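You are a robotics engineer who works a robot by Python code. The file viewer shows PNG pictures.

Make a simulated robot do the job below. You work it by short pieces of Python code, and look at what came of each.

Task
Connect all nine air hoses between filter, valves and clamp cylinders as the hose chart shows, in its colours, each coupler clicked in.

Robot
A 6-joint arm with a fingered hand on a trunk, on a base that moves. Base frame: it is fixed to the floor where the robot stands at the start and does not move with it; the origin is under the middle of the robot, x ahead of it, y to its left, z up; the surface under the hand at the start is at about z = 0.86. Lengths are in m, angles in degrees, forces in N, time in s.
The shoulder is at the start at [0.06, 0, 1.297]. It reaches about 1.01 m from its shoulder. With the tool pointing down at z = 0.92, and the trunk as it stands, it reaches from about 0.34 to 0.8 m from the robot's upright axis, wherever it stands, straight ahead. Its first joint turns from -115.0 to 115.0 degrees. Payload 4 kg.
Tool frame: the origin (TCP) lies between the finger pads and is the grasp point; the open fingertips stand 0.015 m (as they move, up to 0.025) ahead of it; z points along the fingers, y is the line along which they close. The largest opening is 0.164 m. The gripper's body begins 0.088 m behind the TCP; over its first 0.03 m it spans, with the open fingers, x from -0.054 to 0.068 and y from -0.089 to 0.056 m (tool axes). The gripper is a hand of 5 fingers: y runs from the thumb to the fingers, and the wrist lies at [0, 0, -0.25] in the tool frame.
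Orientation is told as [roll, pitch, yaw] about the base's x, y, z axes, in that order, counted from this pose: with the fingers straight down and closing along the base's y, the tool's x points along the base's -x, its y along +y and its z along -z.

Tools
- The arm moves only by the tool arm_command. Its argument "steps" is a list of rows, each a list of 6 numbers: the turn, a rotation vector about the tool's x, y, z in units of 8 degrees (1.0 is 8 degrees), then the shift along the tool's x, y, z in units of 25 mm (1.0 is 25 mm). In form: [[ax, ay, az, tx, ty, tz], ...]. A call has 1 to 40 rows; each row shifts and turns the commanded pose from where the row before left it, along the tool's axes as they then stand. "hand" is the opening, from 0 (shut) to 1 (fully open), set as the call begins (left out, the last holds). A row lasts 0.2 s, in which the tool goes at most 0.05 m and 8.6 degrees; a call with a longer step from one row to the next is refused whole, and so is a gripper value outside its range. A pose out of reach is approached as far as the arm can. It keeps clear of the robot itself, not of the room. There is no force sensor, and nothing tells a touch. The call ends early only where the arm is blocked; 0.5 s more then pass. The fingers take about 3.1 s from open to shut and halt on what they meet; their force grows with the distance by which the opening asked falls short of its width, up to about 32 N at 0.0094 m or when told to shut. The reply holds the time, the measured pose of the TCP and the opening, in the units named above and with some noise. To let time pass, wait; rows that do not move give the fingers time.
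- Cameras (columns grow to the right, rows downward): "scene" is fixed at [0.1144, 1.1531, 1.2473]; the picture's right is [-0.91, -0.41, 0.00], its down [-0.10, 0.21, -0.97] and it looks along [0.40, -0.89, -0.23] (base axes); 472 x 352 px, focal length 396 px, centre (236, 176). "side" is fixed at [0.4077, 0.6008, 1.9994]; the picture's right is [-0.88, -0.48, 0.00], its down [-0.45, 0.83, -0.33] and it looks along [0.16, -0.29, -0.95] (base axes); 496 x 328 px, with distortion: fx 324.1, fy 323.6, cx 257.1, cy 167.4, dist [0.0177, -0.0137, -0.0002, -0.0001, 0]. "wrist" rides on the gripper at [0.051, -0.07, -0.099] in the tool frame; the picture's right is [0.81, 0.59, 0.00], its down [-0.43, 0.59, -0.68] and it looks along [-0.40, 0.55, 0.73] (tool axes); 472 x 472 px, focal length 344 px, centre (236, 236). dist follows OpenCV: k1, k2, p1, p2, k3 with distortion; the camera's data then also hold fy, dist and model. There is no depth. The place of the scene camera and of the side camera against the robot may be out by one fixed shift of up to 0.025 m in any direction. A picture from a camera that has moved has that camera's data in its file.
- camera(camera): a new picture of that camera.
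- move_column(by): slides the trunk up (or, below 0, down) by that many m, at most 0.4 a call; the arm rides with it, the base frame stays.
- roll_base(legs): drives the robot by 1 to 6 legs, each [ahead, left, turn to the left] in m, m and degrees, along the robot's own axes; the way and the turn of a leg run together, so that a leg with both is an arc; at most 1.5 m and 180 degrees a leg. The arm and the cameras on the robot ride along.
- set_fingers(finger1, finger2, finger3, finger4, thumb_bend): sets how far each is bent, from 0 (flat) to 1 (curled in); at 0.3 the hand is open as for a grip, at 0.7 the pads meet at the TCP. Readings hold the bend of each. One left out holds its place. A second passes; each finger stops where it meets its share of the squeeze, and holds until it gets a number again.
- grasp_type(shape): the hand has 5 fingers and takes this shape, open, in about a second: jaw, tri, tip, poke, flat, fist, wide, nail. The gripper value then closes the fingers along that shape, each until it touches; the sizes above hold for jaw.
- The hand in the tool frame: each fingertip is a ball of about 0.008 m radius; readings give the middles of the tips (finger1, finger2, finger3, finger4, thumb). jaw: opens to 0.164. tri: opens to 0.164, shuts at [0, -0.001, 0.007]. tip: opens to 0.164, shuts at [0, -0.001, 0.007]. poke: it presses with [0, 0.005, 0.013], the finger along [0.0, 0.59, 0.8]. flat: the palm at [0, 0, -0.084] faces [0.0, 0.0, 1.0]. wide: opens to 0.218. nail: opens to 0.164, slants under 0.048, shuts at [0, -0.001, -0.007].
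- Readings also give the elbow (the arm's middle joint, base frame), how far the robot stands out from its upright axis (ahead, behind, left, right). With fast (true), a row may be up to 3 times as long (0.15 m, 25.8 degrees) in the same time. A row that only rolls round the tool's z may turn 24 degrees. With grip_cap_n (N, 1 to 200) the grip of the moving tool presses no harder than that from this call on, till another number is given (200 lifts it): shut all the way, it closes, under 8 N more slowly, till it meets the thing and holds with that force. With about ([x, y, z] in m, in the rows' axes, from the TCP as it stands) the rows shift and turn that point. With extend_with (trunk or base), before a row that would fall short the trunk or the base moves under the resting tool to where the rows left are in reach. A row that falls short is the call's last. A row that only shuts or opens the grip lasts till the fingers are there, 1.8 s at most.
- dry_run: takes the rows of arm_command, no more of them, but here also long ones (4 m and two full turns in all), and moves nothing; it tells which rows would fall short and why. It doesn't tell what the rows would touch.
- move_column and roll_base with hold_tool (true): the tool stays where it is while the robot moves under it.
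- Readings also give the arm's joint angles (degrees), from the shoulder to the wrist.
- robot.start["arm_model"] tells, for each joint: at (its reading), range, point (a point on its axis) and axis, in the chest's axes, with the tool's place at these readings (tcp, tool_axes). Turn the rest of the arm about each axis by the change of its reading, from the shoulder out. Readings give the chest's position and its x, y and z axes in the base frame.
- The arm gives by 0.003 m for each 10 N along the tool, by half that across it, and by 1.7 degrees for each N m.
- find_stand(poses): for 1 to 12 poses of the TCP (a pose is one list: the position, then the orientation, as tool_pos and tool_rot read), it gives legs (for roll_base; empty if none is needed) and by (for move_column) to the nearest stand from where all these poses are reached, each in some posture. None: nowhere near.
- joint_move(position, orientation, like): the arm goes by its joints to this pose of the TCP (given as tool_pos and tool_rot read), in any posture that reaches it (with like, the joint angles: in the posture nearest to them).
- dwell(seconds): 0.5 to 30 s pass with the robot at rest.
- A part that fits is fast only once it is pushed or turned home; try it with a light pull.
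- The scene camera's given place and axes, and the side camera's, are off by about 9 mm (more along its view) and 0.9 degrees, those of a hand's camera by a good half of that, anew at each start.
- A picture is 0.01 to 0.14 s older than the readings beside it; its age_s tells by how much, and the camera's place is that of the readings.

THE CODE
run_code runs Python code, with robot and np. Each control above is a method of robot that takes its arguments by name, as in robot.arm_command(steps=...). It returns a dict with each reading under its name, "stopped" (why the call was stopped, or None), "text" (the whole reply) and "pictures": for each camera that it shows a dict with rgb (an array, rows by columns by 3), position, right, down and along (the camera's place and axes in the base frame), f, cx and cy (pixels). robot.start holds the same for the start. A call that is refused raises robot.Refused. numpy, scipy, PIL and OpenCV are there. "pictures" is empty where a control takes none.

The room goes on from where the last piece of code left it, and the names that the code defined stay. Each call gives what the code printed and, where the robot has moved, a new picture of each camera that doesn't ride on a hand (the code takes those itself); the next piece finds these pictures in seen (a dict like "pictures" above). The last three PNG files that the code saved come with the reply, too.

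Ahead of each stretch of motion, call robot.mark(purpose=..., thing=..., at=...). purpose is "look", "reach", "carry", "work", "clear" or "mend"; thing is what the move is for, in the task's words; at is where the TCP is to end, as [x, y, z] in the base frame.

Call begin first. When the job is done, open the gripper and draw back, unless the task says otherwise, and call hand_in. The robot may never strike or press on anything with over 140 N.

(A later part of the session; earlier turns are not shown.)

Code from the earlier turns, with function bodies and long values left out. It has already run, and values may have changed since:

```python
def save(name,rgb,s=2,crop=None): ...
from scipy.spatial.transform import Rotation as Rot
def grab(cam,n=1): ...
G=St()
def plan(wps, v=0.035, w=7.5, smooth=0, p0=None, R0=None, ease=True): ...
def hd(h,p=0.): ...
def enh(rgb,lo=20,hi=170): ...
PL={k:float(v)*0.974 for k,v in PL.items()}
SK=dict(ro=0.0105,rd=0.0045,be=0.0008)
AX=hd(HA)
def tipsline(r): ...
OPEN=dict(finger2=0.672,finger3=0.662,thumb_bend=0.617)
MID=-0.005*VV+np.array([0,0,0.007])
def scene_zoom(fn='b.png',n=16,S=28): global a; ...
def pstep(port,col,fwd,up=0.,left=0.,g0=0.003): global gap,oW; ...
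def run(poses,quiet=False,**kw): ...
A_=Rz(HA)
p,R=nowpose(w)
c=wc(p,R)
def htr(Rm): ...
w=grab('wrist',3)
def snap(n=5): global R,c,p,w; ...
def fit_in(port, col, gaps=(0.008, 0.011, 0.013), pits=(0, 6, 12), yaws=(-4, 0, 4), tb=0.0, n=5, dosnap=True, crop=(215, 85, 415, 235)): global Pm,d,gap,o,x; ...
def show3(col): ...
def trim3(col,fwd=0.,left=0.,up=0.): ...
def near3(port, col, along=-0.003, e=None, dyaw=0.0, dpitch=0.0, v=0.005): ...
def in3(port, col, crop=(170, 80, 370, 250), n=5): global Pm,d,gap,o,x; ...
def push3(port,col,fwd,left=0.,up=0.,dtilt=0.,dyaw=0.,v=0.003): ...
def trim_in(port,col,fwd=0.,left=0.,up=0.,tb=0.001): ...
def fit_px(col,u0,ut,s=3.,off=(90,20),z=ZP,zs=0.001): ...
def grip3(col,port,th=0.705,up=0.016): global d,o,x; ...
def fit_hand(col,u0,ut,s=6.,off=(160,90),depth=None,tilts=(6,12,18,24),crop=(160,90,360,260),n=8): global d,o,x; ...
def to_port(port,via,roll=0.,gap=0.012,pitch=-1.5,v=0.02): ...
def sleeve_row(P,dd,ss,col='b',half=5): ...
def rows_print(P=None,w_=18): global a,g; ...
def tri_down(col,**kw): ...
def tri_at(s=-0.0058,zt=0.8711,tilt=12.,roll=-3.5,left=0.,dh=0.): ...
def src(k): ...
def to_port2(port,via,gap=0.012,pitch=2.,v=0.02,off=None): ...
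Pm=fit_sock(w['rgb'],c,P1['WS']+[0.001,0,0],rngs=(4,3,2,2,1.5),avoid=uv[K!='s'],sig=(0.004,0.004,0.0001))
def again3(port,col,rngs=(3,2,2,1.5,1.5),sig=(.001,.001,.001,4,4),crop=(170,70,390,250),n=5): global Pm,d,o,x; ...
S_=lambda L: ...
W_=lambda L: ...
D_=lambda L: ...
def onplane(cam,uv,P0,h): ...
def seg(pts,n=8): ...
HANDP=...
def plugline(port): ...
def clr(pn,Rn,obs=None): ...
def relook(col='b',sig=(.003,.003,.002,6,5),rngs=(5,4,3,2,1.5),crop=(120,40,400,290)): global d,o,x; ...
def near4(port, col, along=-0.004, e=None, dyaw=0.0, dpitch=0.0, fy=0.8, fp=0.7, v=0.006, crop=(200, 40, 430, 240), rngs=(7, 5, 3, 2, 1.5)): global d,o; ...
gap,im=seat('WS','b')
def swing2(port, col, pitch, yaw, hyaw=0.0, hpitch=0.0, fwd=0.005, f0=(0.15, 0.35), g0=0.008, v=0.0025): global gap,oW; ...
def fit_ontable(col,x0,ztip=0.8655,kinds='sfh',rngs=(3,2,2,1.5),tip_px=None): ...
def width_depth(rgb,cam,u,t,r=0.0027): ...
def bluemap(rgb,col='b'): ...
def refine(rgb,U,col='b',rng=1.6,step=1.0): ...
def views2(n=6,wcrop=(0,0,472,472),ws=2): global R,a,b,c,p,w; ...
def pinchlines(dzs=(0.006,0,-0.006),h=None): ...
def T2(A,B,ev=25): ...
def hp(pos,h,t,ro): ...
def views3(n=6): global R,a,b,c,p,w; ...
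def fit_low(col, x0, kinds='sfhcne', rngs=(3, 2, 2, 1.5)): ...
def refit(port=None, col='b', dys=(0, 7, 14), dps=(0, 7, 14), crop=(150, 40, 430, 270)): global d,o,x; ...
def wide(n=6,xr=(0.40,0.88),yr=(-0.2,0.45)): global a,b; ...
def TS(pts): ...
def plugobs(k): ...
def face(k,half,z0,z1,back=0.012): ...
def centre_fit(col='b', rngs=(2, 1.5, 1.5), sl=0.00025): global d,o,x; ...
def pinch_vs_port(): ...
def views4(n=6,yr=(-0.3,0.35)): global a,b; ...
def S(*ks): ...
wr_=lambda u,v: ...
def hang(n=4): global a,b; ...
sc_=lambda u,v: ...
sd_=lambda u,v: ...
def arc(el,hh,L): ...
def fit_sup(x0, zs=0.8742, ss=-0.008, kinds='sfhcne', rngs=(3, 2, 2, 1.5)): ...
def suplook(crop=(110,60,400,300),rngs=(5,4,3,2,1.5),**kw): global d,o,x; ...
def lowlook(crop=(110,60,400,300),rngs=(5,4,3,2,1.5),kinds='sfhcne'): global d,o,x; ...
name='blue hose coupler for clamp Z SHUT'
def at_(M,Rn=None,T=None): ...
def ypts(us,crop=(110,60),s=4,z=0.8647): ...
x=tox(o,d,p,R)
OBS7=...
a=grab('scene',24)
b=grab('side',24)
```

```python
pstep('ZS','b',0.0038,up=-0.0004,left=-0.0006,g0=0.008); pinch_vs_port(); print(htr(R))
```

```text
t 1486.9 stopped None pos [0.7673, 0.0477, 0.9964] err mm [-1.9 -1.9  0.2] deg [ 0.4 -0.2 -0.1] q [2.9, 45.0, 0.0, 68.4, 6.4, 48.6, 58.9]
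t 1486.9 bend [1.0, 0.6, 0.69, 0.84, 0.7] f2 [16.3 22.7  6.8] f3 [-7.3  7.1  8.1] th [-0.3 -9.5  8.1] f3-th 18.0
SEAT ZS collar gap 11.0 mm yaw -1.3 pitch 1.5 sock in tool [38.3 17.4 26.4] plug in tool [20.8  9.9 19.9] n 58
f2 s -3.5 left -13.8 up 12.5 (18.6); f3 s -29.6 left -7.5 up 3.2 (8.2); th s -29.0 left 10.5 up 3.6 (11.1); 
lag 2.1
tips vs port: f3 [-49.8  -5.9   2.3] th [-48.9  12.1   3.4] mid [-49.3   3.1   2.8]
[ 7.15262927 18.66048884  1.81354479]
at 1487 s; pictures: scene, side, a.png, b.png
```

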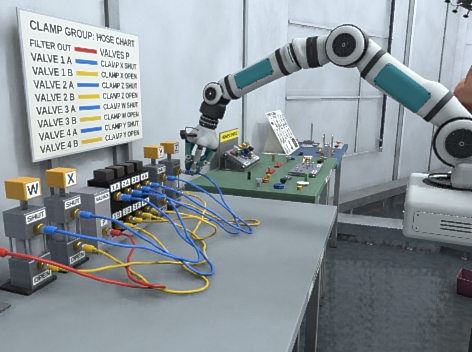

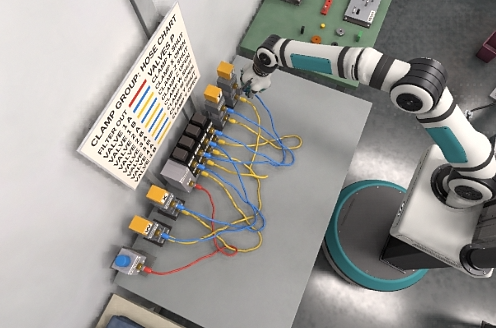

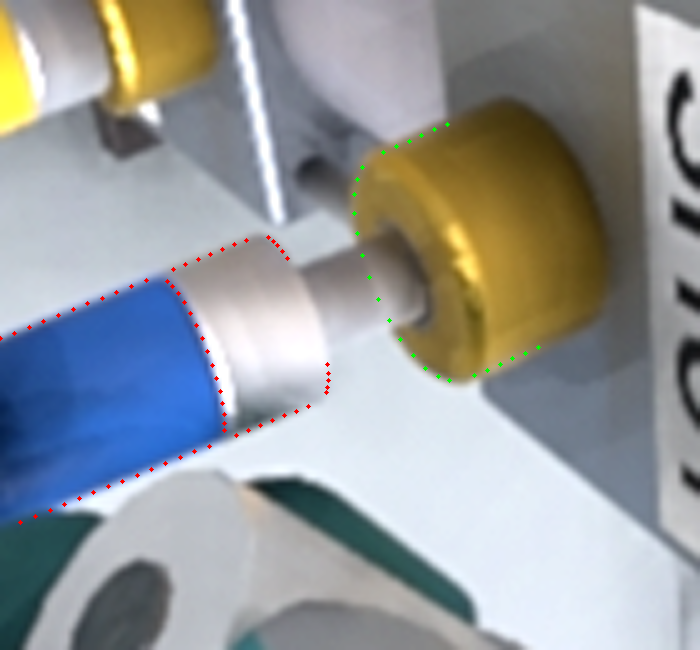

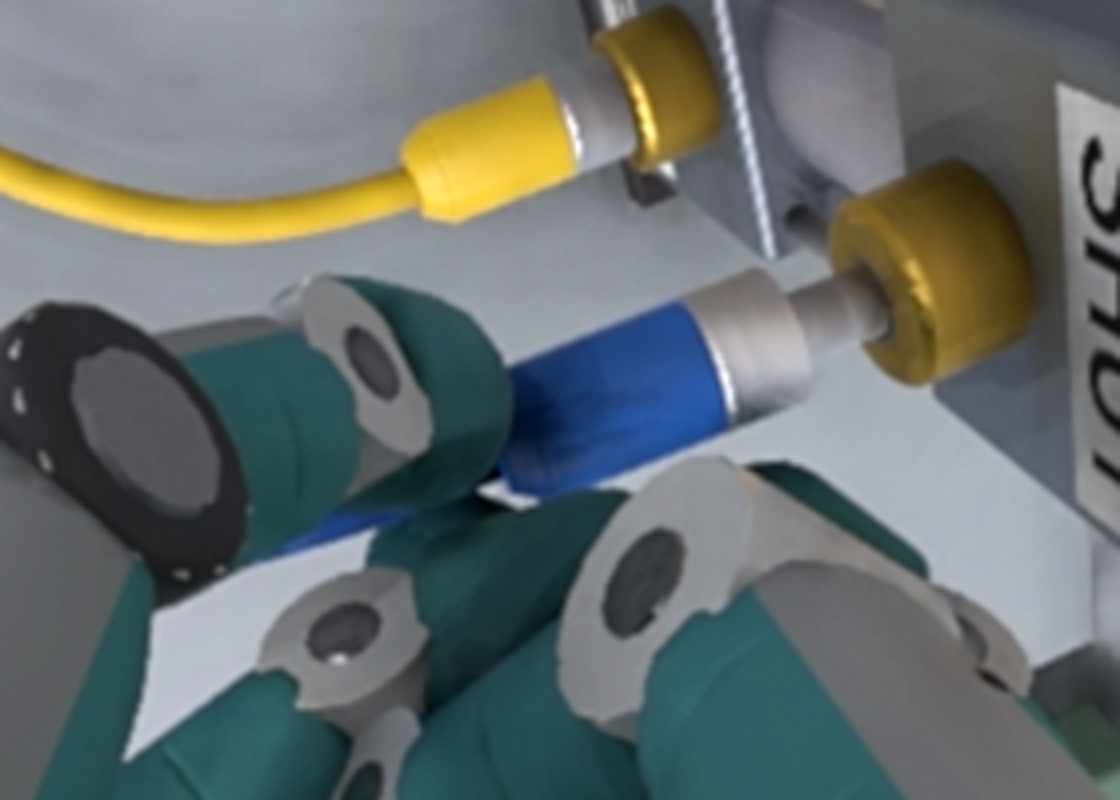

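```python
fit_in('ZS','b',gaps=(0.011,),pits=(-5,0,6),tb=0.0018,n=12,crop=(240,100,400,220)); pinch_vs_port(); scene_zoom(n=32); rows_print()
save('c.png',enh(w['rgb'],5,220),12,(290,110,390,200))
print(PL,SK if 'SK' in globals() else None)
```

```text
IN ZS gap 10.5 yaw -0.8 pitch 2.2 cost 20.5 inhand [20.8 10.8 21.3]
f2 s -4.1 left -12.9 up 13.7 (18.8); f3 s -30.2 left -6.5 up 4.8 (8.0); th s -29.5 left 11.5 up 5.2 (12.7); 
a.png crop (240, 100, 400, 220) s 5
tips vs port: f3 [-50.   -5.7   2.6] th [-49.   12.3   3.6] mid [-49.5   3.3   3.1]
socket [180.55 171.44] axis [(0.024, [179.3, 171.32]), (0.016, [181.49, 171.6]), (0.005, [184.51, 172.0]), (-0.019, [191.15, 172.88])]
     [176 177 178 179 180 181 182 183 184 185 186 187 188 189 190 191 192 193]
166 [ 95  85  67  73 160 188 184 190 202  81  33  40  46  41  41  80  92  93]
167 [ 63  60  54  72 159 188 183 189 201  82  31  40  40  34  49  86  90  92]
168 [ 57  59  62  86 141 190 187 188 196 113  38  27  32  36  86 114  92  82]
169 [ 58  62  77 110  81 156 186 178 187 164  69  27  30  60 132 137 121 100]
170 [ 57  61  82  68  69 133 155 131 147 128  91  75  77  84 108 130 128 130]
171 [ 51  57  79  61  88  95 113 121 154  92  72  69  68  80  53  73  74 106]
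172 [ 60  60  67  44  66  91 104 102 103  67  66  64  59  88  64  60  64  74]
173 [ 62  69  78  58  84 168 143 106  92  69  58  55  47  72  65  60  60  66]
174 [ 50  75  77 121 150 183 180 169 159 138 107 100  79  79  77  57  51  61]
175 [ 78 127  84 167 178 176 176 174 176 180 179 178 178 177 157 100  78 119]
176 [150 173  91 169 177 174 176 174 174 174 172 170 171 168 165 161 160 158]
177 [155 174  99 171 180 175 177 174 173 168 167 166 165 162 159 155 154 148]
{'rs': 0.007305, 'rc': 0.007345552427323551, 'rn': 0.0038068837461466332, 's_rear': -0.023124911272334275, 'r_rear': 0.00489588500341781, 's_ch': -0.018970798189509343, 's_col': 0.009061062655040877, 's_tip': 0.02393229854170372} {'ro': np.float64(0.010111872870652664), 'rd': np.float64(0.005053674752268388), 'be': np.float64(0.0007985242579757682), 'L': 0.0123}
at 1487 s; pictures: a.png, b.png, c.png
```

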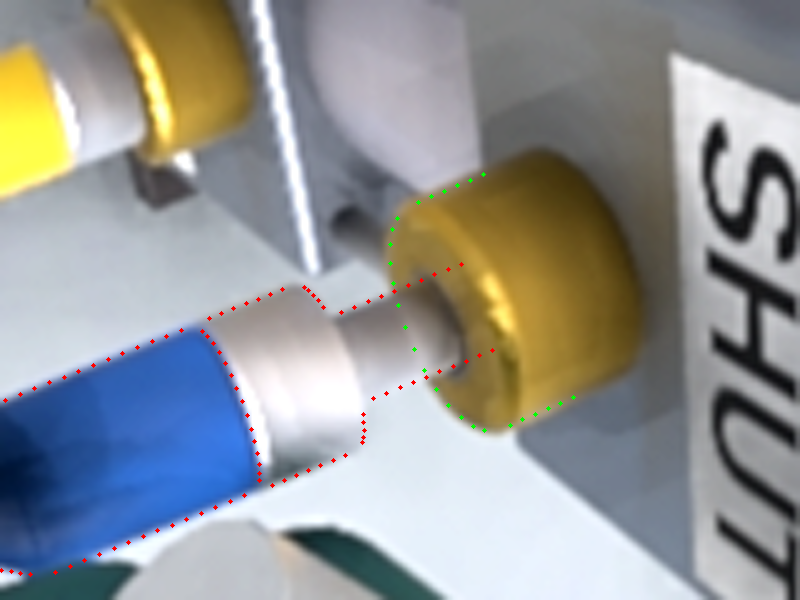

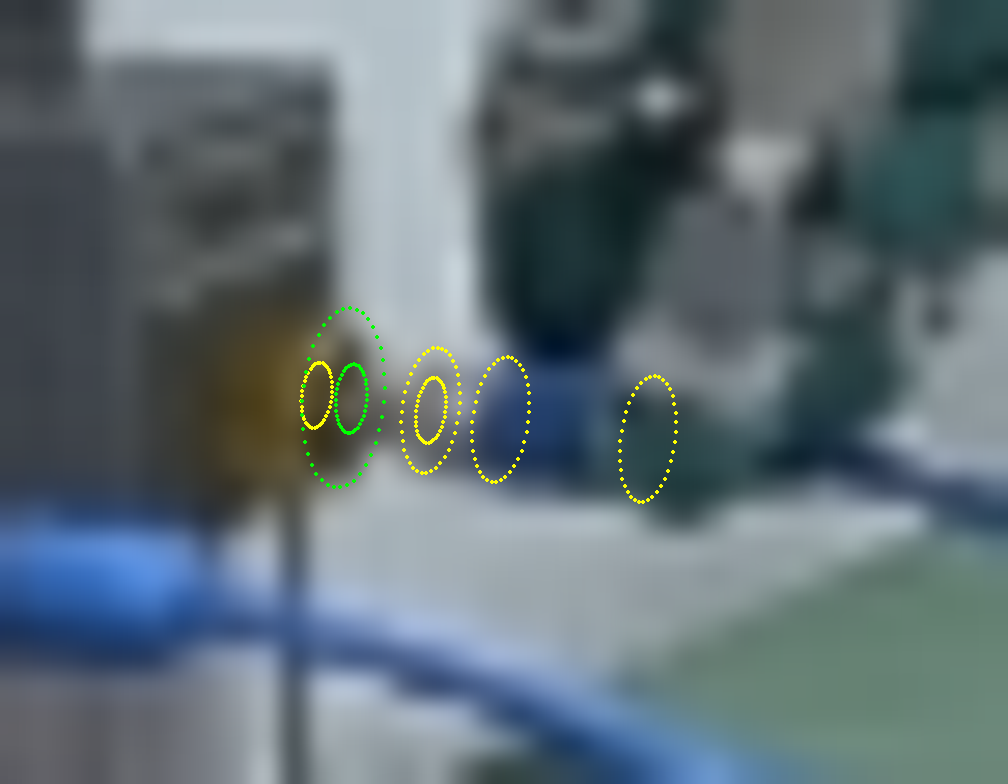

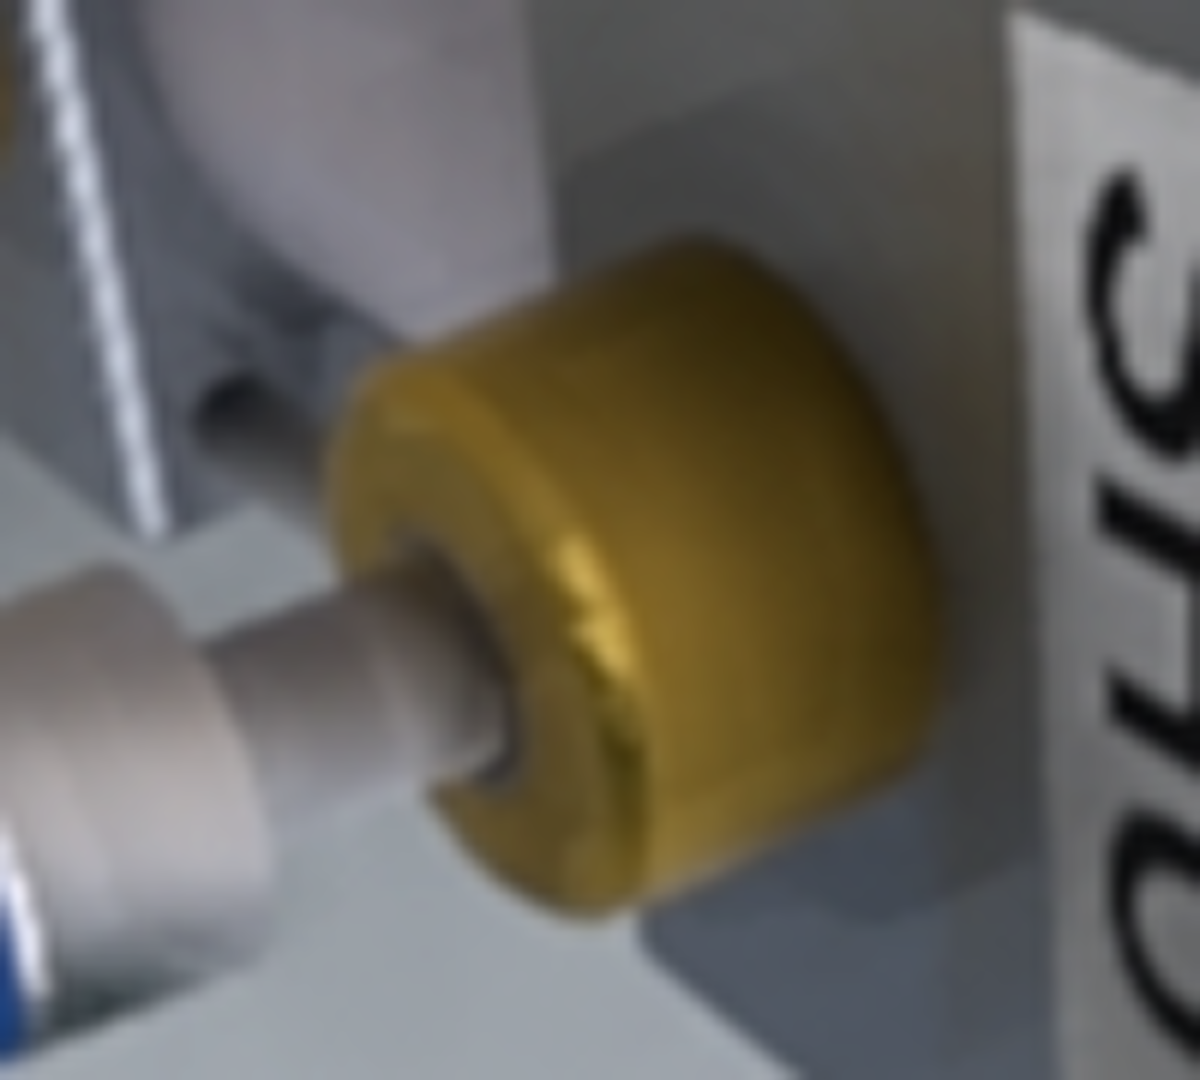

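```python
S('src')
import linecache,re
ks=[k for k in linecache.cache.keys() if isinstance(k,str) and k.startswith('<')]
print(len(ks),ks[-3:])
out=[]
for k in ks:
    ent=linecache.cache[k]
    if len(ent)<3: continue
    for ln in ent[2]:
        if re.search(r'^\s*(pstep|swing2|enter|astride|trim_in|pull|release)\(',ln) or re.search(r'; ?(pstep|swing2|enter|astride|trim_in|pull|release)\(',ln): out.append(k+' '+ln.strip()[:170])
print('\n'.join(out[-90:]))
```

```text
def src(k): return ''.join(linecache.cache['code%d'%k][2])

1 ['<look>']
at 1487 s; pictures: none, as the robot has not moved
```

```python
ks=sorted([int(k[4:]) for k in linecache.cache.keys() if isinstance(k,str) and re.fullmatch(r'code\d+',k)])
print(len(ks),ks[-3:])
out=[]
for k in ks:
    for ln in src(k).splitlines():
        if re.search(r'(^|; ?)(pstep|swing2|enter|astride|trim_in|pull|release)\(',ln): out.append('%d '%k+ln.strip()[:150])
print('\n'.join(out[-100:]))
```

```text
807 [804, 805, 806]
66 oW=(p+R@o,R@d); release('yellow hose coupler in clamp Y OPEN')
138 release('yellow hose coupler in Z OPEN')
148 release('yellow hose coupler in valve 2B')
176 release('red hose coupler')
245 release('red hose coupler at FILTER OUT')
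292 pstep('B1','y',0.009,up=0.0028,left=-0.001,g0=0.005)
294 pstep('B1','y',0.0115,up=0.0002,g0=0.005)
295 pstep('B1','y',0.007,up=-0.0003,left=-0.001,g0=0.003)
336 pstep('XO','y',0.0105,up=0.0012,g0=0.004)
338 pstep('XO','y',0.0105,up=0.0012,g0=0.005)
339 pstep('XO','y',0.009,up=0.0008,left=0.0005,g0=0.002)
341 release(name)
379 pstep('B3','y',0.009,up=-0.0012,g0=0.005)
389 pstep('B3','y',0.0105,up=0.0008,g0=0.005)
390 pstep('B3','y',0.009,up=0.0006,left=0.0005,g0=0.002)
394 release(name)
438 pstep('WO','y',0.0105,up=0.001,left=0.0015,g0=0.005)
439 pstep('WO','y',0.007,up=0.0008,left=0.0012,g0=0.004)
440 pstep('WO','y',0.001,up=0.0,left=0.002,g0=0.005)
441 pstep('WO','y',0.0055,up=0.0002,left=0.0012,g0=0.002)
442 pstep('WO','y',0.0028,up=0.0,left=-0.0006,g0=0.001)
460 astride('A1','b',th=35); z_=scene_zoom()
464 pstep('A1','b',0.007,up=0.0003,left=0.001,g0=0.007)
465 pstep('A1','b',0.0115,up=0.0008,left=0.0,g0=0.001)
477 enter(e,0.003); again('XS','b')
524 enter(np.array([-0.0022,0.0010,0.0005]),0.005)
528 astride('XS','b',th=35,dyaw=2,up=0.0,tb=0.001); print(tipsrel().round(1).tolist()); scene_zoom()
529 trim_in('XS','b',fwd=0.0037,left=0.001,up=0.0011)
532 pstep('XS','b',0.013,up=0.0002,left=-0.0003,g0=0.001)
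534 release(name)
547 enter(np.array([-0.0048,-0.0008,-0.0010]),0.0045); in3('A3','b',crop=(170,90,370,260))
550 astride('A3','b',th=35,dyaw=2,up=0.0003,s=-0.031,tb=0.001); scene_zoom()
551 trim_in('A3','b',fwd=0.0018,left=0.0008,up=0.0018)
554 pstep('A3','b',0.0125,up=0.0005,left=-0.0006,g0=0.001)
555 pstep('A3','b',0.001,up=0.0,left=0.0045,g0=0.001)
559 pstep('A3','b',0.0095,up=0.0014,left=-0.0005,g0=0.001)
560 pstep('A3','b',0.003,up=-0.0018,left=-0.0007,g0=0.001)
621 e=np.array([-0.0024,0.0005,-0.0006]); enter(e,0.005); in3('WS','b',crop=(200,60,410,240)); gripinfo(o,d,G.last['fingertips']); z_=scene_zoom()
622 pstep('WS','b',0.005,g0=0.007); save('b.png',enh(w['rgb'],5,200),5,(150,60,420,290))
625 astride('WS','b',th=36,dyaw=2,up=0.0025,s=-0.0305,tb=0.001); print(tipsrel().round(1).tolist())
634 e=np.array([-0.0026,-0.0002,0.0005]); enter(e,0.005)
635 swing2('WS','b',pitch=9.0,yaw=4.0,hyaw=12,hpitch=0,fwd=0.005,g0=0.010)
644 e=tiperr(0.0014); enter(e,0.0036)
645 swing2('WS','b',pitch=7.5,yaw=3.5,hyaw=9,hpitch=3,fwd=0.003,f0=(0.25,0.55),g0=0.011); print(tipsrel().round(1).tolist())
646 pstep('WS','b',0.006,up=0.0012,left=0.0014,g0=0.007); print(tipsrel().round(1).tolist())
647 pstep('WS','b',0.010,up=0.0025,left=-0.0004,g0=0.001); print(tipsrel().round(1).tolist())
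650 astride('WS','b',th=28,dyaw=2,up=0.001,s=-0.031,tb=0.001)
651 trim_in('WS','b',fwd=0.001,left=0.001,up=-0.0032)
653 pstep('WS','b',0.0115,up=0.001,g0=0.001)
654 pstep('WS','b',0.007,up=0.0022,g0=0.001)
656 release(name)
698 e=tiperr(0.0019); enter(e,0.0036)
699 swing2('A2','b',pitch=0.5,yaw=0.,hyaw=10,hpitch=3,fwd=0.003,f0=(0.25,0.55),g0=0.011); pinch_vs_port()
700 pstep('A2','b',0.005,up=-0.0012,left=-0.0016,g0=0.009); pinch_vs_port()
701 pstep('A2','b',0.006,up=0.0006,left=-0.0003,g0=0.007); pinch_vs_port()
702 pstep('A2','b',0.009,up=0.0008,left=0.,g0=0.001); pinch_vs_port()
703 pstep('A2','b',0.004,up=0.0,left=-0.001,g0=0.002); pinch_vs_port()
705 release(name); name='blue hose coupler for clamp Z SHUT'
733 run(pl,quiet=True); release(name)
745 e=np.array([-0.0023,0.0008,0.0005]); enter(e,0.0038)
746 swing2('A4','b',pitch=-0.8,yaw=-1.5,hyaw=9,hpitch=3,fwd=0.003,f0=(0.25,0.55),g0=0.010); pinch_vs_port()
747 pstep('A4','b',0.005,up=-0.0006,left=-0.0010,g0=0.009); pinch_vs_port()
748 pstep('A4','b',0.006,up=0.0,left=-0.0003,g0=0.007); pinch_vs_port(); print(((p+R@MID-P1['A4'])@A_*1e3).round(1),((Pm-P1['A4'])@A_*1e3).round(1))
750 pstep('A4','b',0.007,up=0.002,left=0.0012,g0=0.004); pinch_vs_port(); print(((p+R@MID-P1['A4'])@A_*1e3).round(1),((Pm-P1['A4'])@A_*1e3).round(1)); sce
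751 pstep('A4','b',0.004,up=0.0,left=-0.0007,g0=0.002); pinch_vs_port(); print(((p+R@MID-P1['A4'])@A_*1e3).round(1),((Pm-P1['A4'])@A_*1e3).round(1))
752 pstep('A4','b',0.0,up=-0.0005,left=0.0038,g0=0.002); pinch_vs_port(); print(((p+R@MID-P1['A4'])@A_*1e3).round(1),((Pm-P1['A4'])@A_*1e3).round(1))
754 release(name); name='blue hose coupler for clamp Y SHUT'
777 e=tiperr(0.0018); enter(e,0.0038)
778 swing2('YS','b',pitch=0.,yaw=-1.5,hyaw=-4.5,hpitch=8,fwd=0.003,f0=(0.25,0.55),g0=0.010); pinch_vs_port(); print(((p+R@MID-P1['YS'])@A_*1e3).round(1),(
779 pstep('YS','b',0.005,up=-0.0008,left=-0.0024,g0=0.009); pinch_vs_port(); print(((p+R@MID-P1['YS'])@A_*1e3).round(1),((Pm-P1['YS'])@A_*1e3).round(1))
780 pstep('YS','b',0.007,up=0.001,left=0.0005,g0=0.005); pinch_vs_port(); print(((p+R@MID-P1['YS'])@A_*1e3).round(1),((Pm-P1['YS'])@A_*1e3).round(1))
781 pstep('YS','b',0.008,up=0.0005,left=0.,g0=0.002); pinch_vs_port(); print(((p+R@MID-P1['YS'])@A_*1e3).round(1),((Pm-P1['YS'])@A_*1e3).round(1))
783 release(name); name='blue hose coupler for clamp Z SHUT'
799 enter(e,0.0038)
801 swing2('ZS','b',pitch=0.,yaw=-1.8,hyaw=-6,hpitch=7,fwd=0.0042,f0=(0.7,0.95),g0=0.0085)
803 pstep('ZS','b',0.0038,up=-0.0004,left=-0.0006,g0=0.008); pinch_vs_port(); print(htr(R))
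at 1487 s; pictures: none, as the robot has not moved
```

```python
pstep('ZS','b',0.0042,up=0.0010,left=-0.0004,g0=0.008); pinch_vs_port(); print(htr(R))
fit_in('ZS','b',gaps=(gap,),pits=(-3,3),yaws=(0,),tb=0.0018,dosnap=False,crop=(200,100,400,220))
```

```text
t 1487.8 stopped None pos [0.773, 0.0483, 0.9976] err mm [-0.4 -1.3  0.4] deg [ 0.4 -0.2  0.1] q [2.9, 45.9, 0.0, 66.6, 6.3, 49.4, 59.0]
t 1487.8 bend [1.0, 0.6, 0.7, 0.84, 0.7] f2 [16.3 22.7  6.8] f3 [-6.1  6.6  6.9] th [ 0.  -7.2  5.7] f3-th 15.1
SEAT ZS collar gap 11.0 mm yaw -1.5 pitch 5.0 sock in tool [32.4 14.7 26.7] plug in tool [14.3  7.3 22. ] n 48
f2 s 3.6 left -13.8 up 16.4 (21.4); f3 s -22.3 left -6.8 up 10.1 (12.2); th s -21.9 left 8.2 up 11.6 (14.2); 
lag 0.6
tips vs port: f3 [-43.3  -5.7   6. ] th [-42.7   9.2   8.1] mid [-43.    1.8   7.1]
[ 7.30137583 18.74519239  1.8171036 ]
IN ZS gap 10.4 yaw -0.2 pitch 7.3 cost 26.8 inhand [14.4  8.2 23.3]
f2 s 3.4 left -13.1 up 17.5 (21.8); f3 s -22.6 left -5.5 up 12.2 (13.4); th s -21.8 left 9.5 up 13.7 (16.7); 
a.png crop (200, 100, 400, 220) s 5
at 1488 s; pictures: scene, side, b.png, a.png
```

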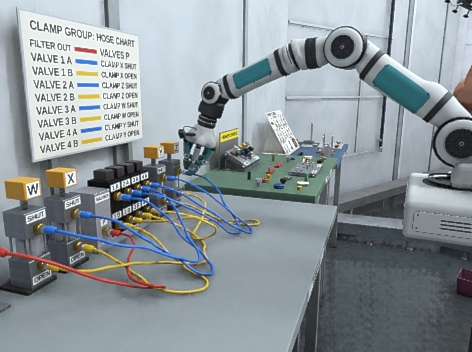

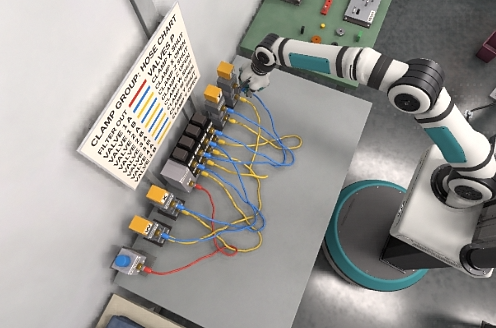

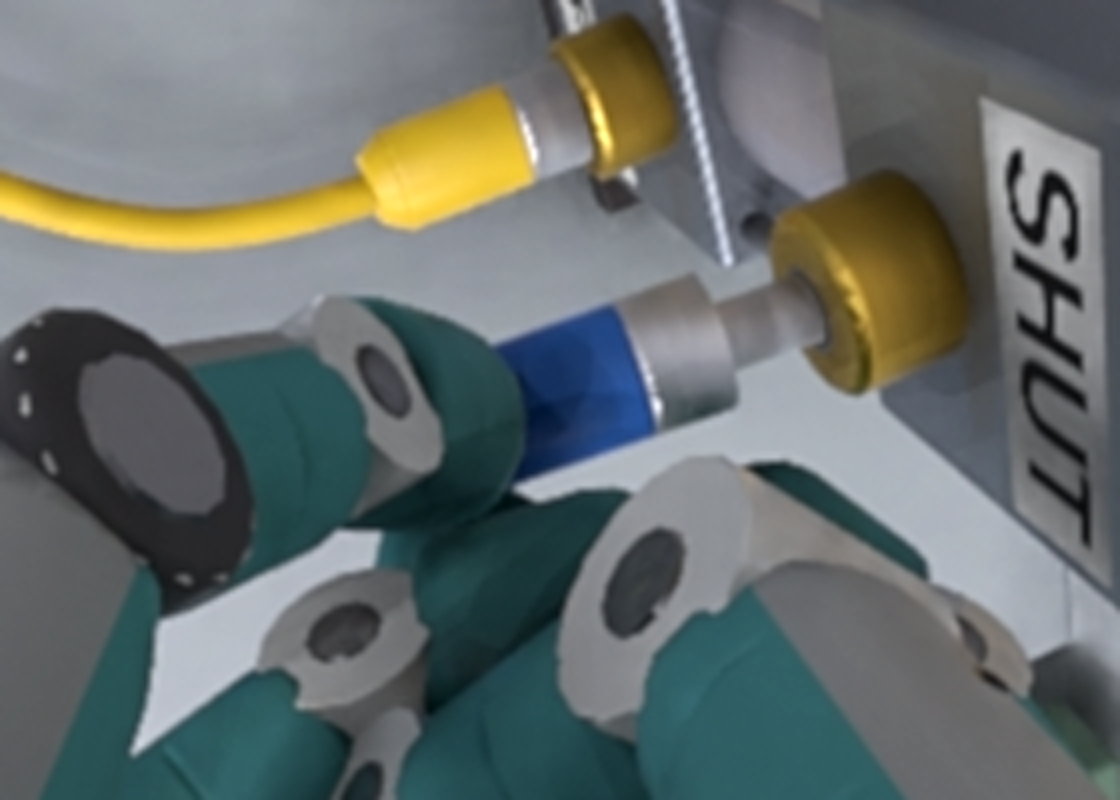

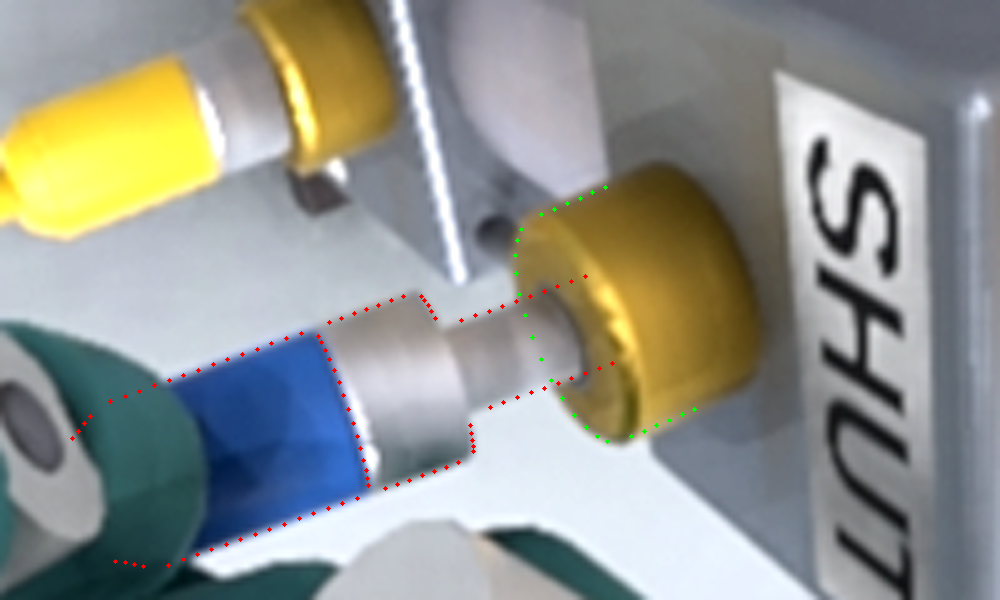

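```python
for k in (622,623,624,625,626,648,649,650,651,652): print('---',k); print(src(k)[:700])
z_=scene_zoom(n=32); rows_print()
a=grab('scene',24); save('c.png',a['rgb'],12,(160,140,260,240))
save('a.png',enh(w['rgb'],5,200),2.5)
print(OPEN)
```

```text
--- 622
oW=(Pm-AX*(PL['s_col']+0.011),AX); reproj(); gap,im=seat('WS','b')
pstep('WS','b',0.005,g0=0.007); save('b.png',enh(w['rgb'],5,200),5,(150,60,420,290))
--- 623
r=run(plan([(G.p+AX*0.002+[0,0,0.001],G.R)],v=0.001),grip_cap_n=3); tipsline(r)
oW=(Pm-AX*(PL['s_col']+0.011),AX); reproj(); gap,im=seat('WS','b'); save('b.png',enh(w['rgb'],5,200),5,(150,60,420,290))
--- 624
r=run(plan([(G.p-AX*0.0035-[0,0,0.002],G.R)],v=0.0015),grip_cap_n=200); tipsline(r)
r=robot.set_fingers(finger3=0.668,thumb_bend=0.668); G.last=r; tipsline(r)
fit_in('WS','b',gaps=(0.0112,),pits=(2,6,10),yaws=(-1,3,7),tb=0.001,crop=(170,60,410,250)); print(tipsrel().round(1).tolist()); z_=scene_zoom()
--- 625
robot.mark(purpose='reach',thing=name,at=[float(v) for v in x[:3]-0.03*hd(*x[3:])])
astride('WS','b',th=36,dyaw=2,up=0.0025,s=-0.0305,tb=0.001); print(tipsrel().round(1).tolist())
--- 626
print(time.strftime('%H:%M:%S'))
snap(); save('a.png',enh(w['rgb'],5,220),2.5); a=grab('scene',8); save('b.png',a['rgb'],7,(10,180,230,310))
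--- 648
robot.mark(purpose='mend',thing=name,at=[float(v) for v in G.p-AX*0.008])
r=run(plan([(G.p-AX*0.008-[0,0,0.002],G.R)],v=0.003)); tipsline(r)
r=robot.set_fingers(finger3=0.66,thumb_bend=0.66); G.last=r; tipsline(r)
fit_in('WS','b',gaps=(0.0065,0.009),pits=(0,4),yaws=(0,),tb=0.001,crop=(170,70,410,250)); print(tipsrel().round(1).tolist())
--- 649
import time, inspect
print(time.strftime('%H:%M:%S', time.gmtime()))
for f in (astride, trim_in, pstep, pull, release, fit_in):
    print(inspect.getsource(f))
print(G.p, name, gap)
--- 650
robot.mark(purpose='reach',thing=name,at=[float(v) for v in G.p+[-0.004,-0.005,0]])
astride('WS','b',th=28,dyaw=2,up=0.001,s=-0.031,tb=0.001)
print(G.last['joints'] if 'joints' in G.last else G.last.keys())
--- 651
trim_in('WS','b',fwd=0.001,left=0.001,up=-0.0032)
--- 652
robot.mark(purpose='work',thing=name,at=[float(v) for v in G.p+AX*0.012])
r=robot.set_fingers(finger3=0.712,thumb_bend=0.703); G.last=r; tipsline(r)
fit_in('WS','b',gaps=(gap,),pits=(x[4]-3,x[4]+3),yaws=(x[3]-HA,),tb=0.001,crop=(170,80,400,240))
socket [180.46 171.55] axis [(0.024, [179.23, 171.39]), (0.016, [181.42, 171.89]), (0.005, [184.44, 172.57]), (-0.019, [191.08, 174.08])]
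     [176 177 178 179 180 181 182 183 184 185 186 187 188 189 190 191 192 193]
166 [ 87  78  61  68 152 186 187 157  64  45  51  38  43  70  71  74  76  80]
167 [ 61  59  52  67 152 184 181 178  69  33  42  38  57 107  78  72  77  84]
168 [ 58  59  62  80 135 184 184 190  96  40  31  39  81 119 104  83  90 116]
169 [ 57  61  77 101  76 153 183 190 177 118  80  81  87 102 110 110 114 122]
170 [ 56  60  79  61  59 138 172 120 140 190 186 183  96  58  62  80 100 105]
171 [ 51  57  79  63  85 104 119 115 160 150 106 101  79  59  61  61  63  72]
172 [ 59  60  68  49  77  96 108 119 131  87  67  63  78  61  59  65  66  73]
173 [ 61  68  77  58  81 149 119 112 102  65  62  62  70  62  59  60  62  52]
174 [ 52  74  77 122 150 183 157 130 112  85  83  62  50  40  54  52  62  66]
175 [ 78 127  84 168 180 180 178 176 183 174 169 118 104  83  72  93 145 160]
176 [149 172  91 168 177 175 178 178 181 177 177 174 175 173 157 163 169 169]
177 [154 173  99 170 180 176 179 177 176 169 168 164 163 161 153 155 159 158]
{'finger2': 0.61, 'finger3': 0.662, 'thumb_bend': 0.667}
at 1488 s; pictures: b.png, c.png, a.png
```

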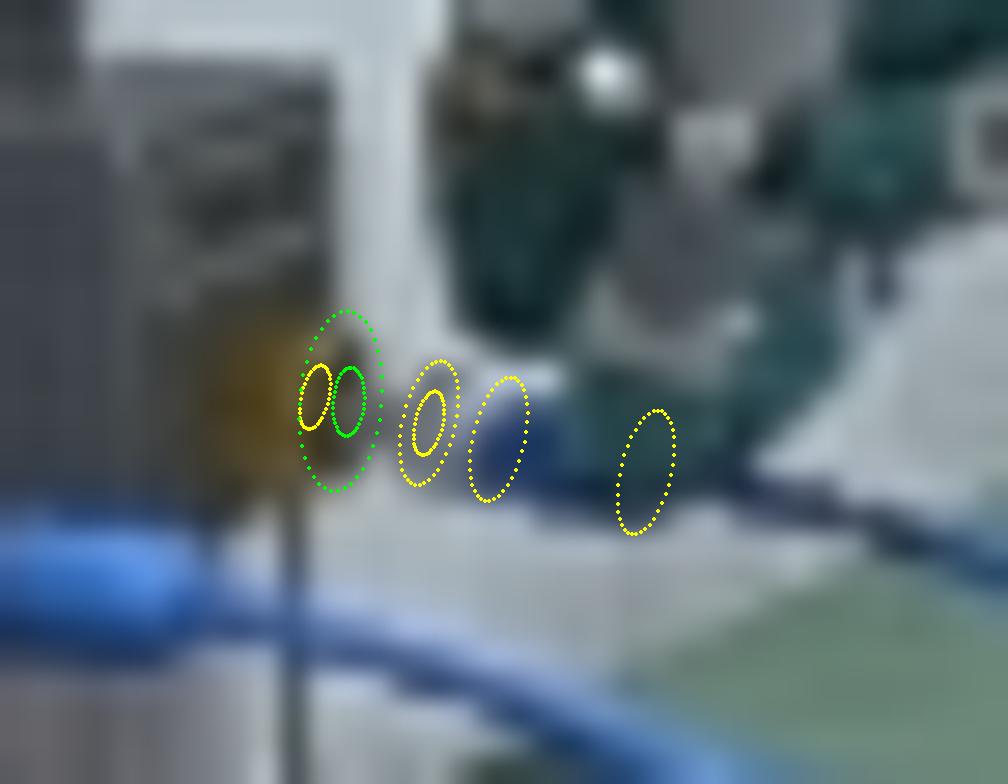

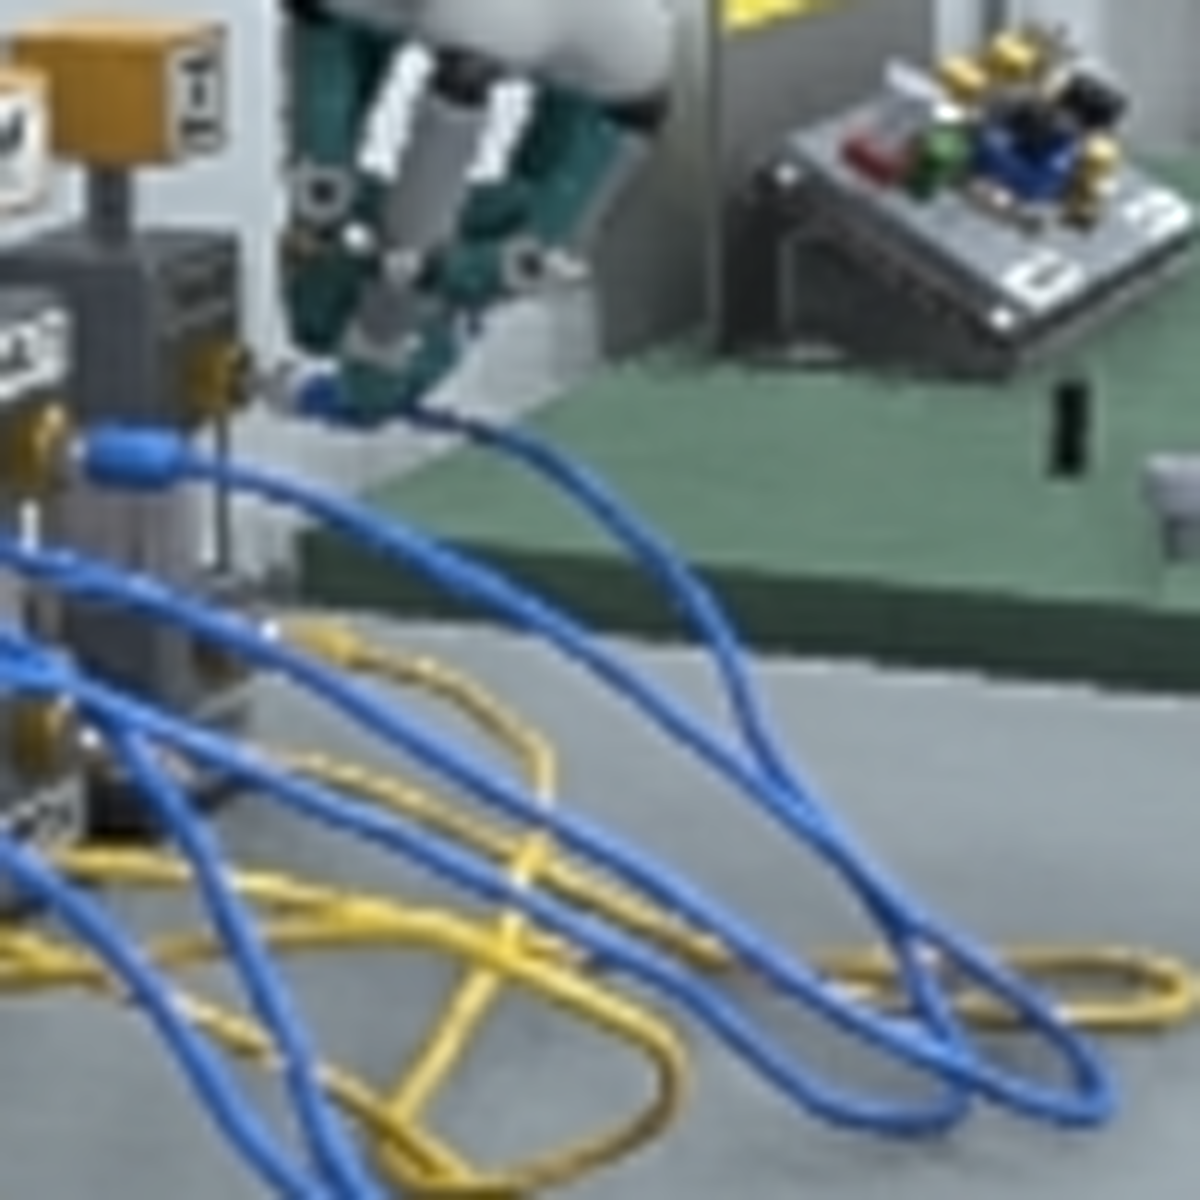

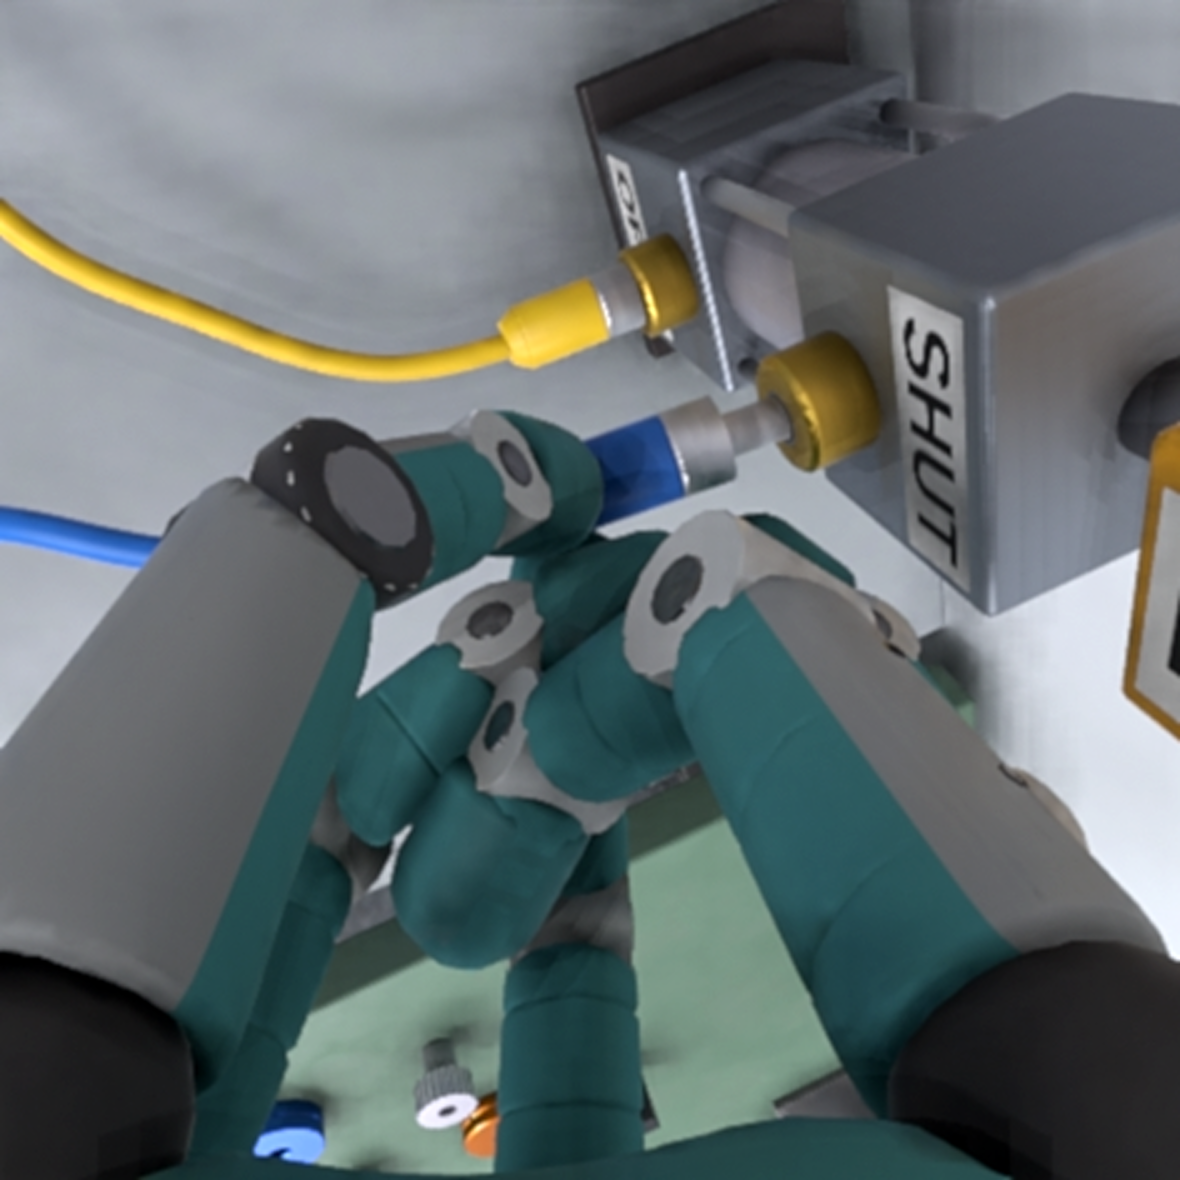

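```python
dd=hd(*x[3:]); Mc=G.p+G.R@MID
lf=np.cross([0,0,1.],AX); Rn=Rot.from_rotvec(-lf*np.radians(7)).as_matrix()@G.R
Mn=Mc-dd*0.0095+[0,0,0.0005]
robot.mark(purpose='mend',thing=name,at=[float(v) for v in Mn-Rn@MID-[0,0,0.012]])
r=run(plan([(Mn-Rn@MID,Rn)],v=0.005,w=4,smooth=0.3)); tipsline(r)
r=robot.set_fingers(finger3=0.645,thumb_bend=0.649,finger2=0.585); G.last=r; tipsline(r)
fit_in('ZS','b',gaps=(0.0105,0.012),pits=(5,10),yaws=(-6,0),tb=0.0018,crop=(170,80,410,240)); pinch_vs_port(); z_=scene_zoom(); print(htr(R))
```

```text
t 1488.8 stopped None pos [0.763, 0.0468, 0.9976] err mm [-0.1 -1.9  1. ] deg [ 0.7 -0.1  0. ] q [3.5, 40.1, 0.0, 78.4, 10.3, 36.9, 54.8]
t 1488.8 bend [1.0, 0.6, 0.7, 0.84, 0.7] f2 [16.3 22.7  6.8] f3 [-4.   5.7  5.9] th [-0.1 -6.1  3.7] f3-th 12.6
t 1490.0 bend [1.0, 0.58, 0.68, 0.84, 0.66] f2 [18.7 26.2  7.5] f3 [-8.1 10.3  4.2] th [  0.1 -19.    8.3] f3-th 30.7
IN ZS gap 11.1 yaw -1.9 pitch 7.4 cost 15.7 inhand [20.7 10.2 28.4]
f2 s -2.6 left -16.1 up 20.8 (26.3); f3 s -32.9 left -11.1 up 14.5 (18.2); th s -34.7 left 19.3 up 10.2 (21.8); 
a.png crop (170, 80, 410, 240) s 5
tips vs port: f3 [-54.9  -9.5   7.3] th [-55.3  21.    4. ] mid [-55.1   5.7   5.7]
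[ 7.41800599 25.65064472  1.85982115]
at 1490 s; pictures: scene, side, a.png, b.png
```

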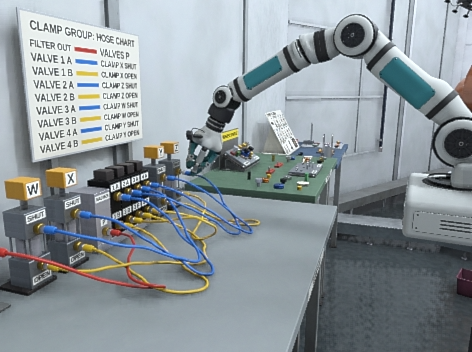

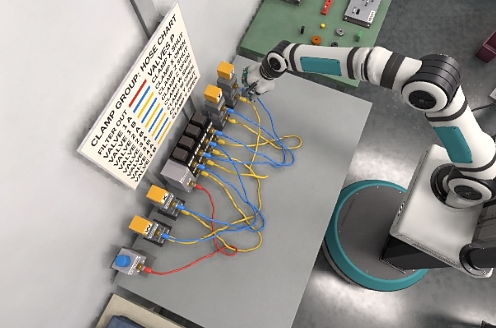

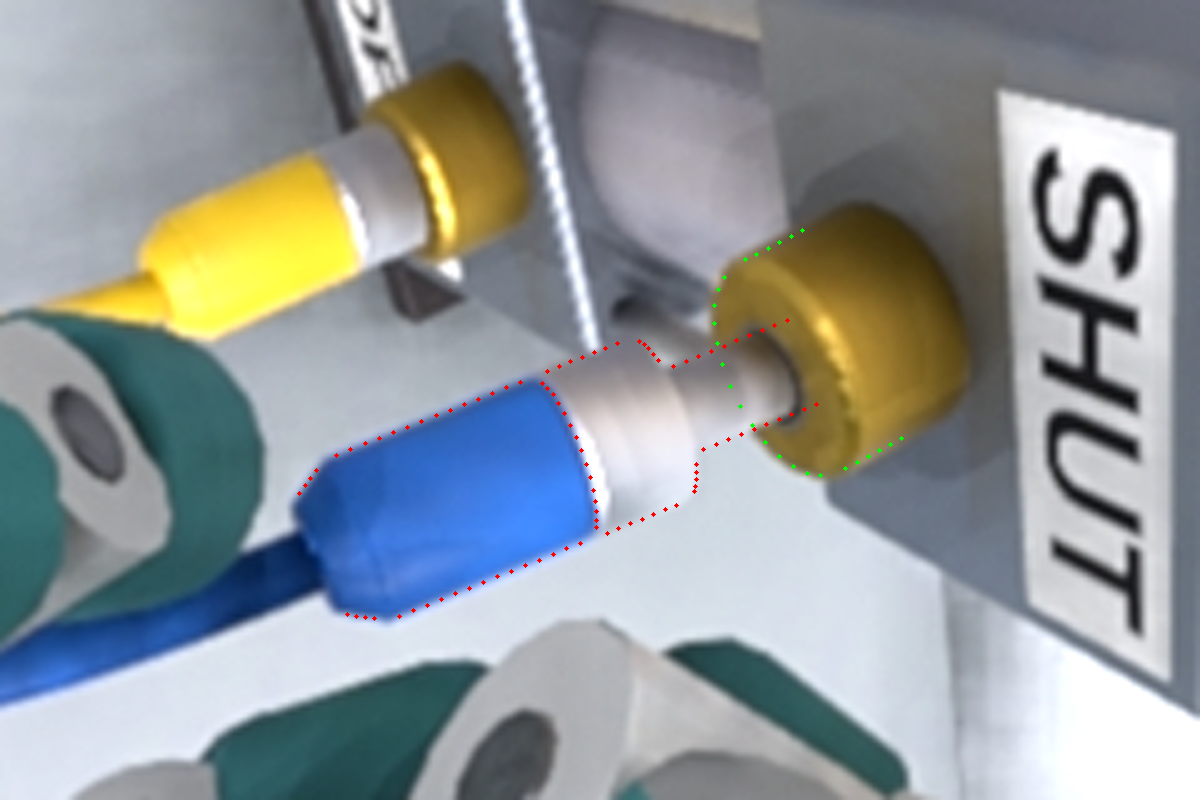

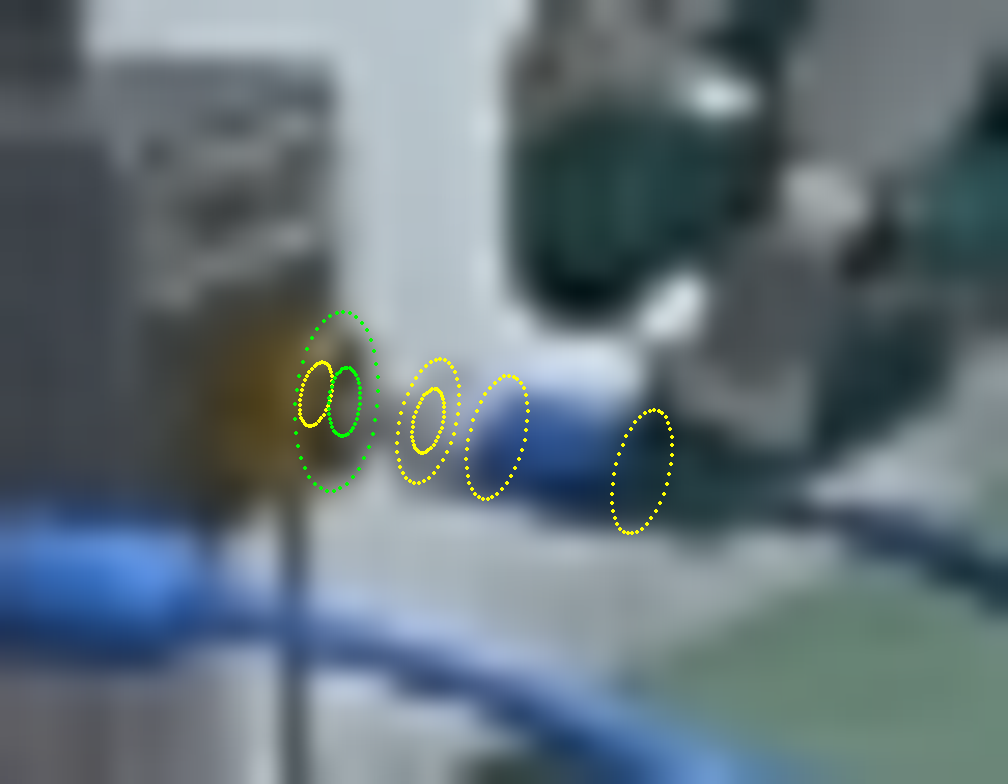

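```python
r=robot.camera(camera='wrist'); print({k:v for k,v in r.items() if k not in ('pictures','text')})
if 'fingertips' in r: G.last=r; tipsline(r)
fit_in('ZS','b',gaps=(0.011,),pits=(5,10),yaws=(-2,),tb=0.0018,crop=(150,80,410,300)); pinch_vs_port()
```

```text
{'stopped': None, 'taken': ''}
IN ZS gap 11.1 yaw -1.8 pitch 7.5 cost 14.7 inhand [20.7 10.1 28.3]
f2 s -2.6 left -16.1 up 20.8 (26.3); f3 s -32.9 left -11.0 up 14.5 (18.2); th s -34.6 left 19.3 up 10.2 (21.8); 
a.png crop (150, 80, 410, 300) s 5
tips vs port: f3 [-54.9  -9.6   7.2] th [-55.3  20.9   4. ] mid [-55.1   5.6   5.6]
at 1490 s; pictures: a.png
```

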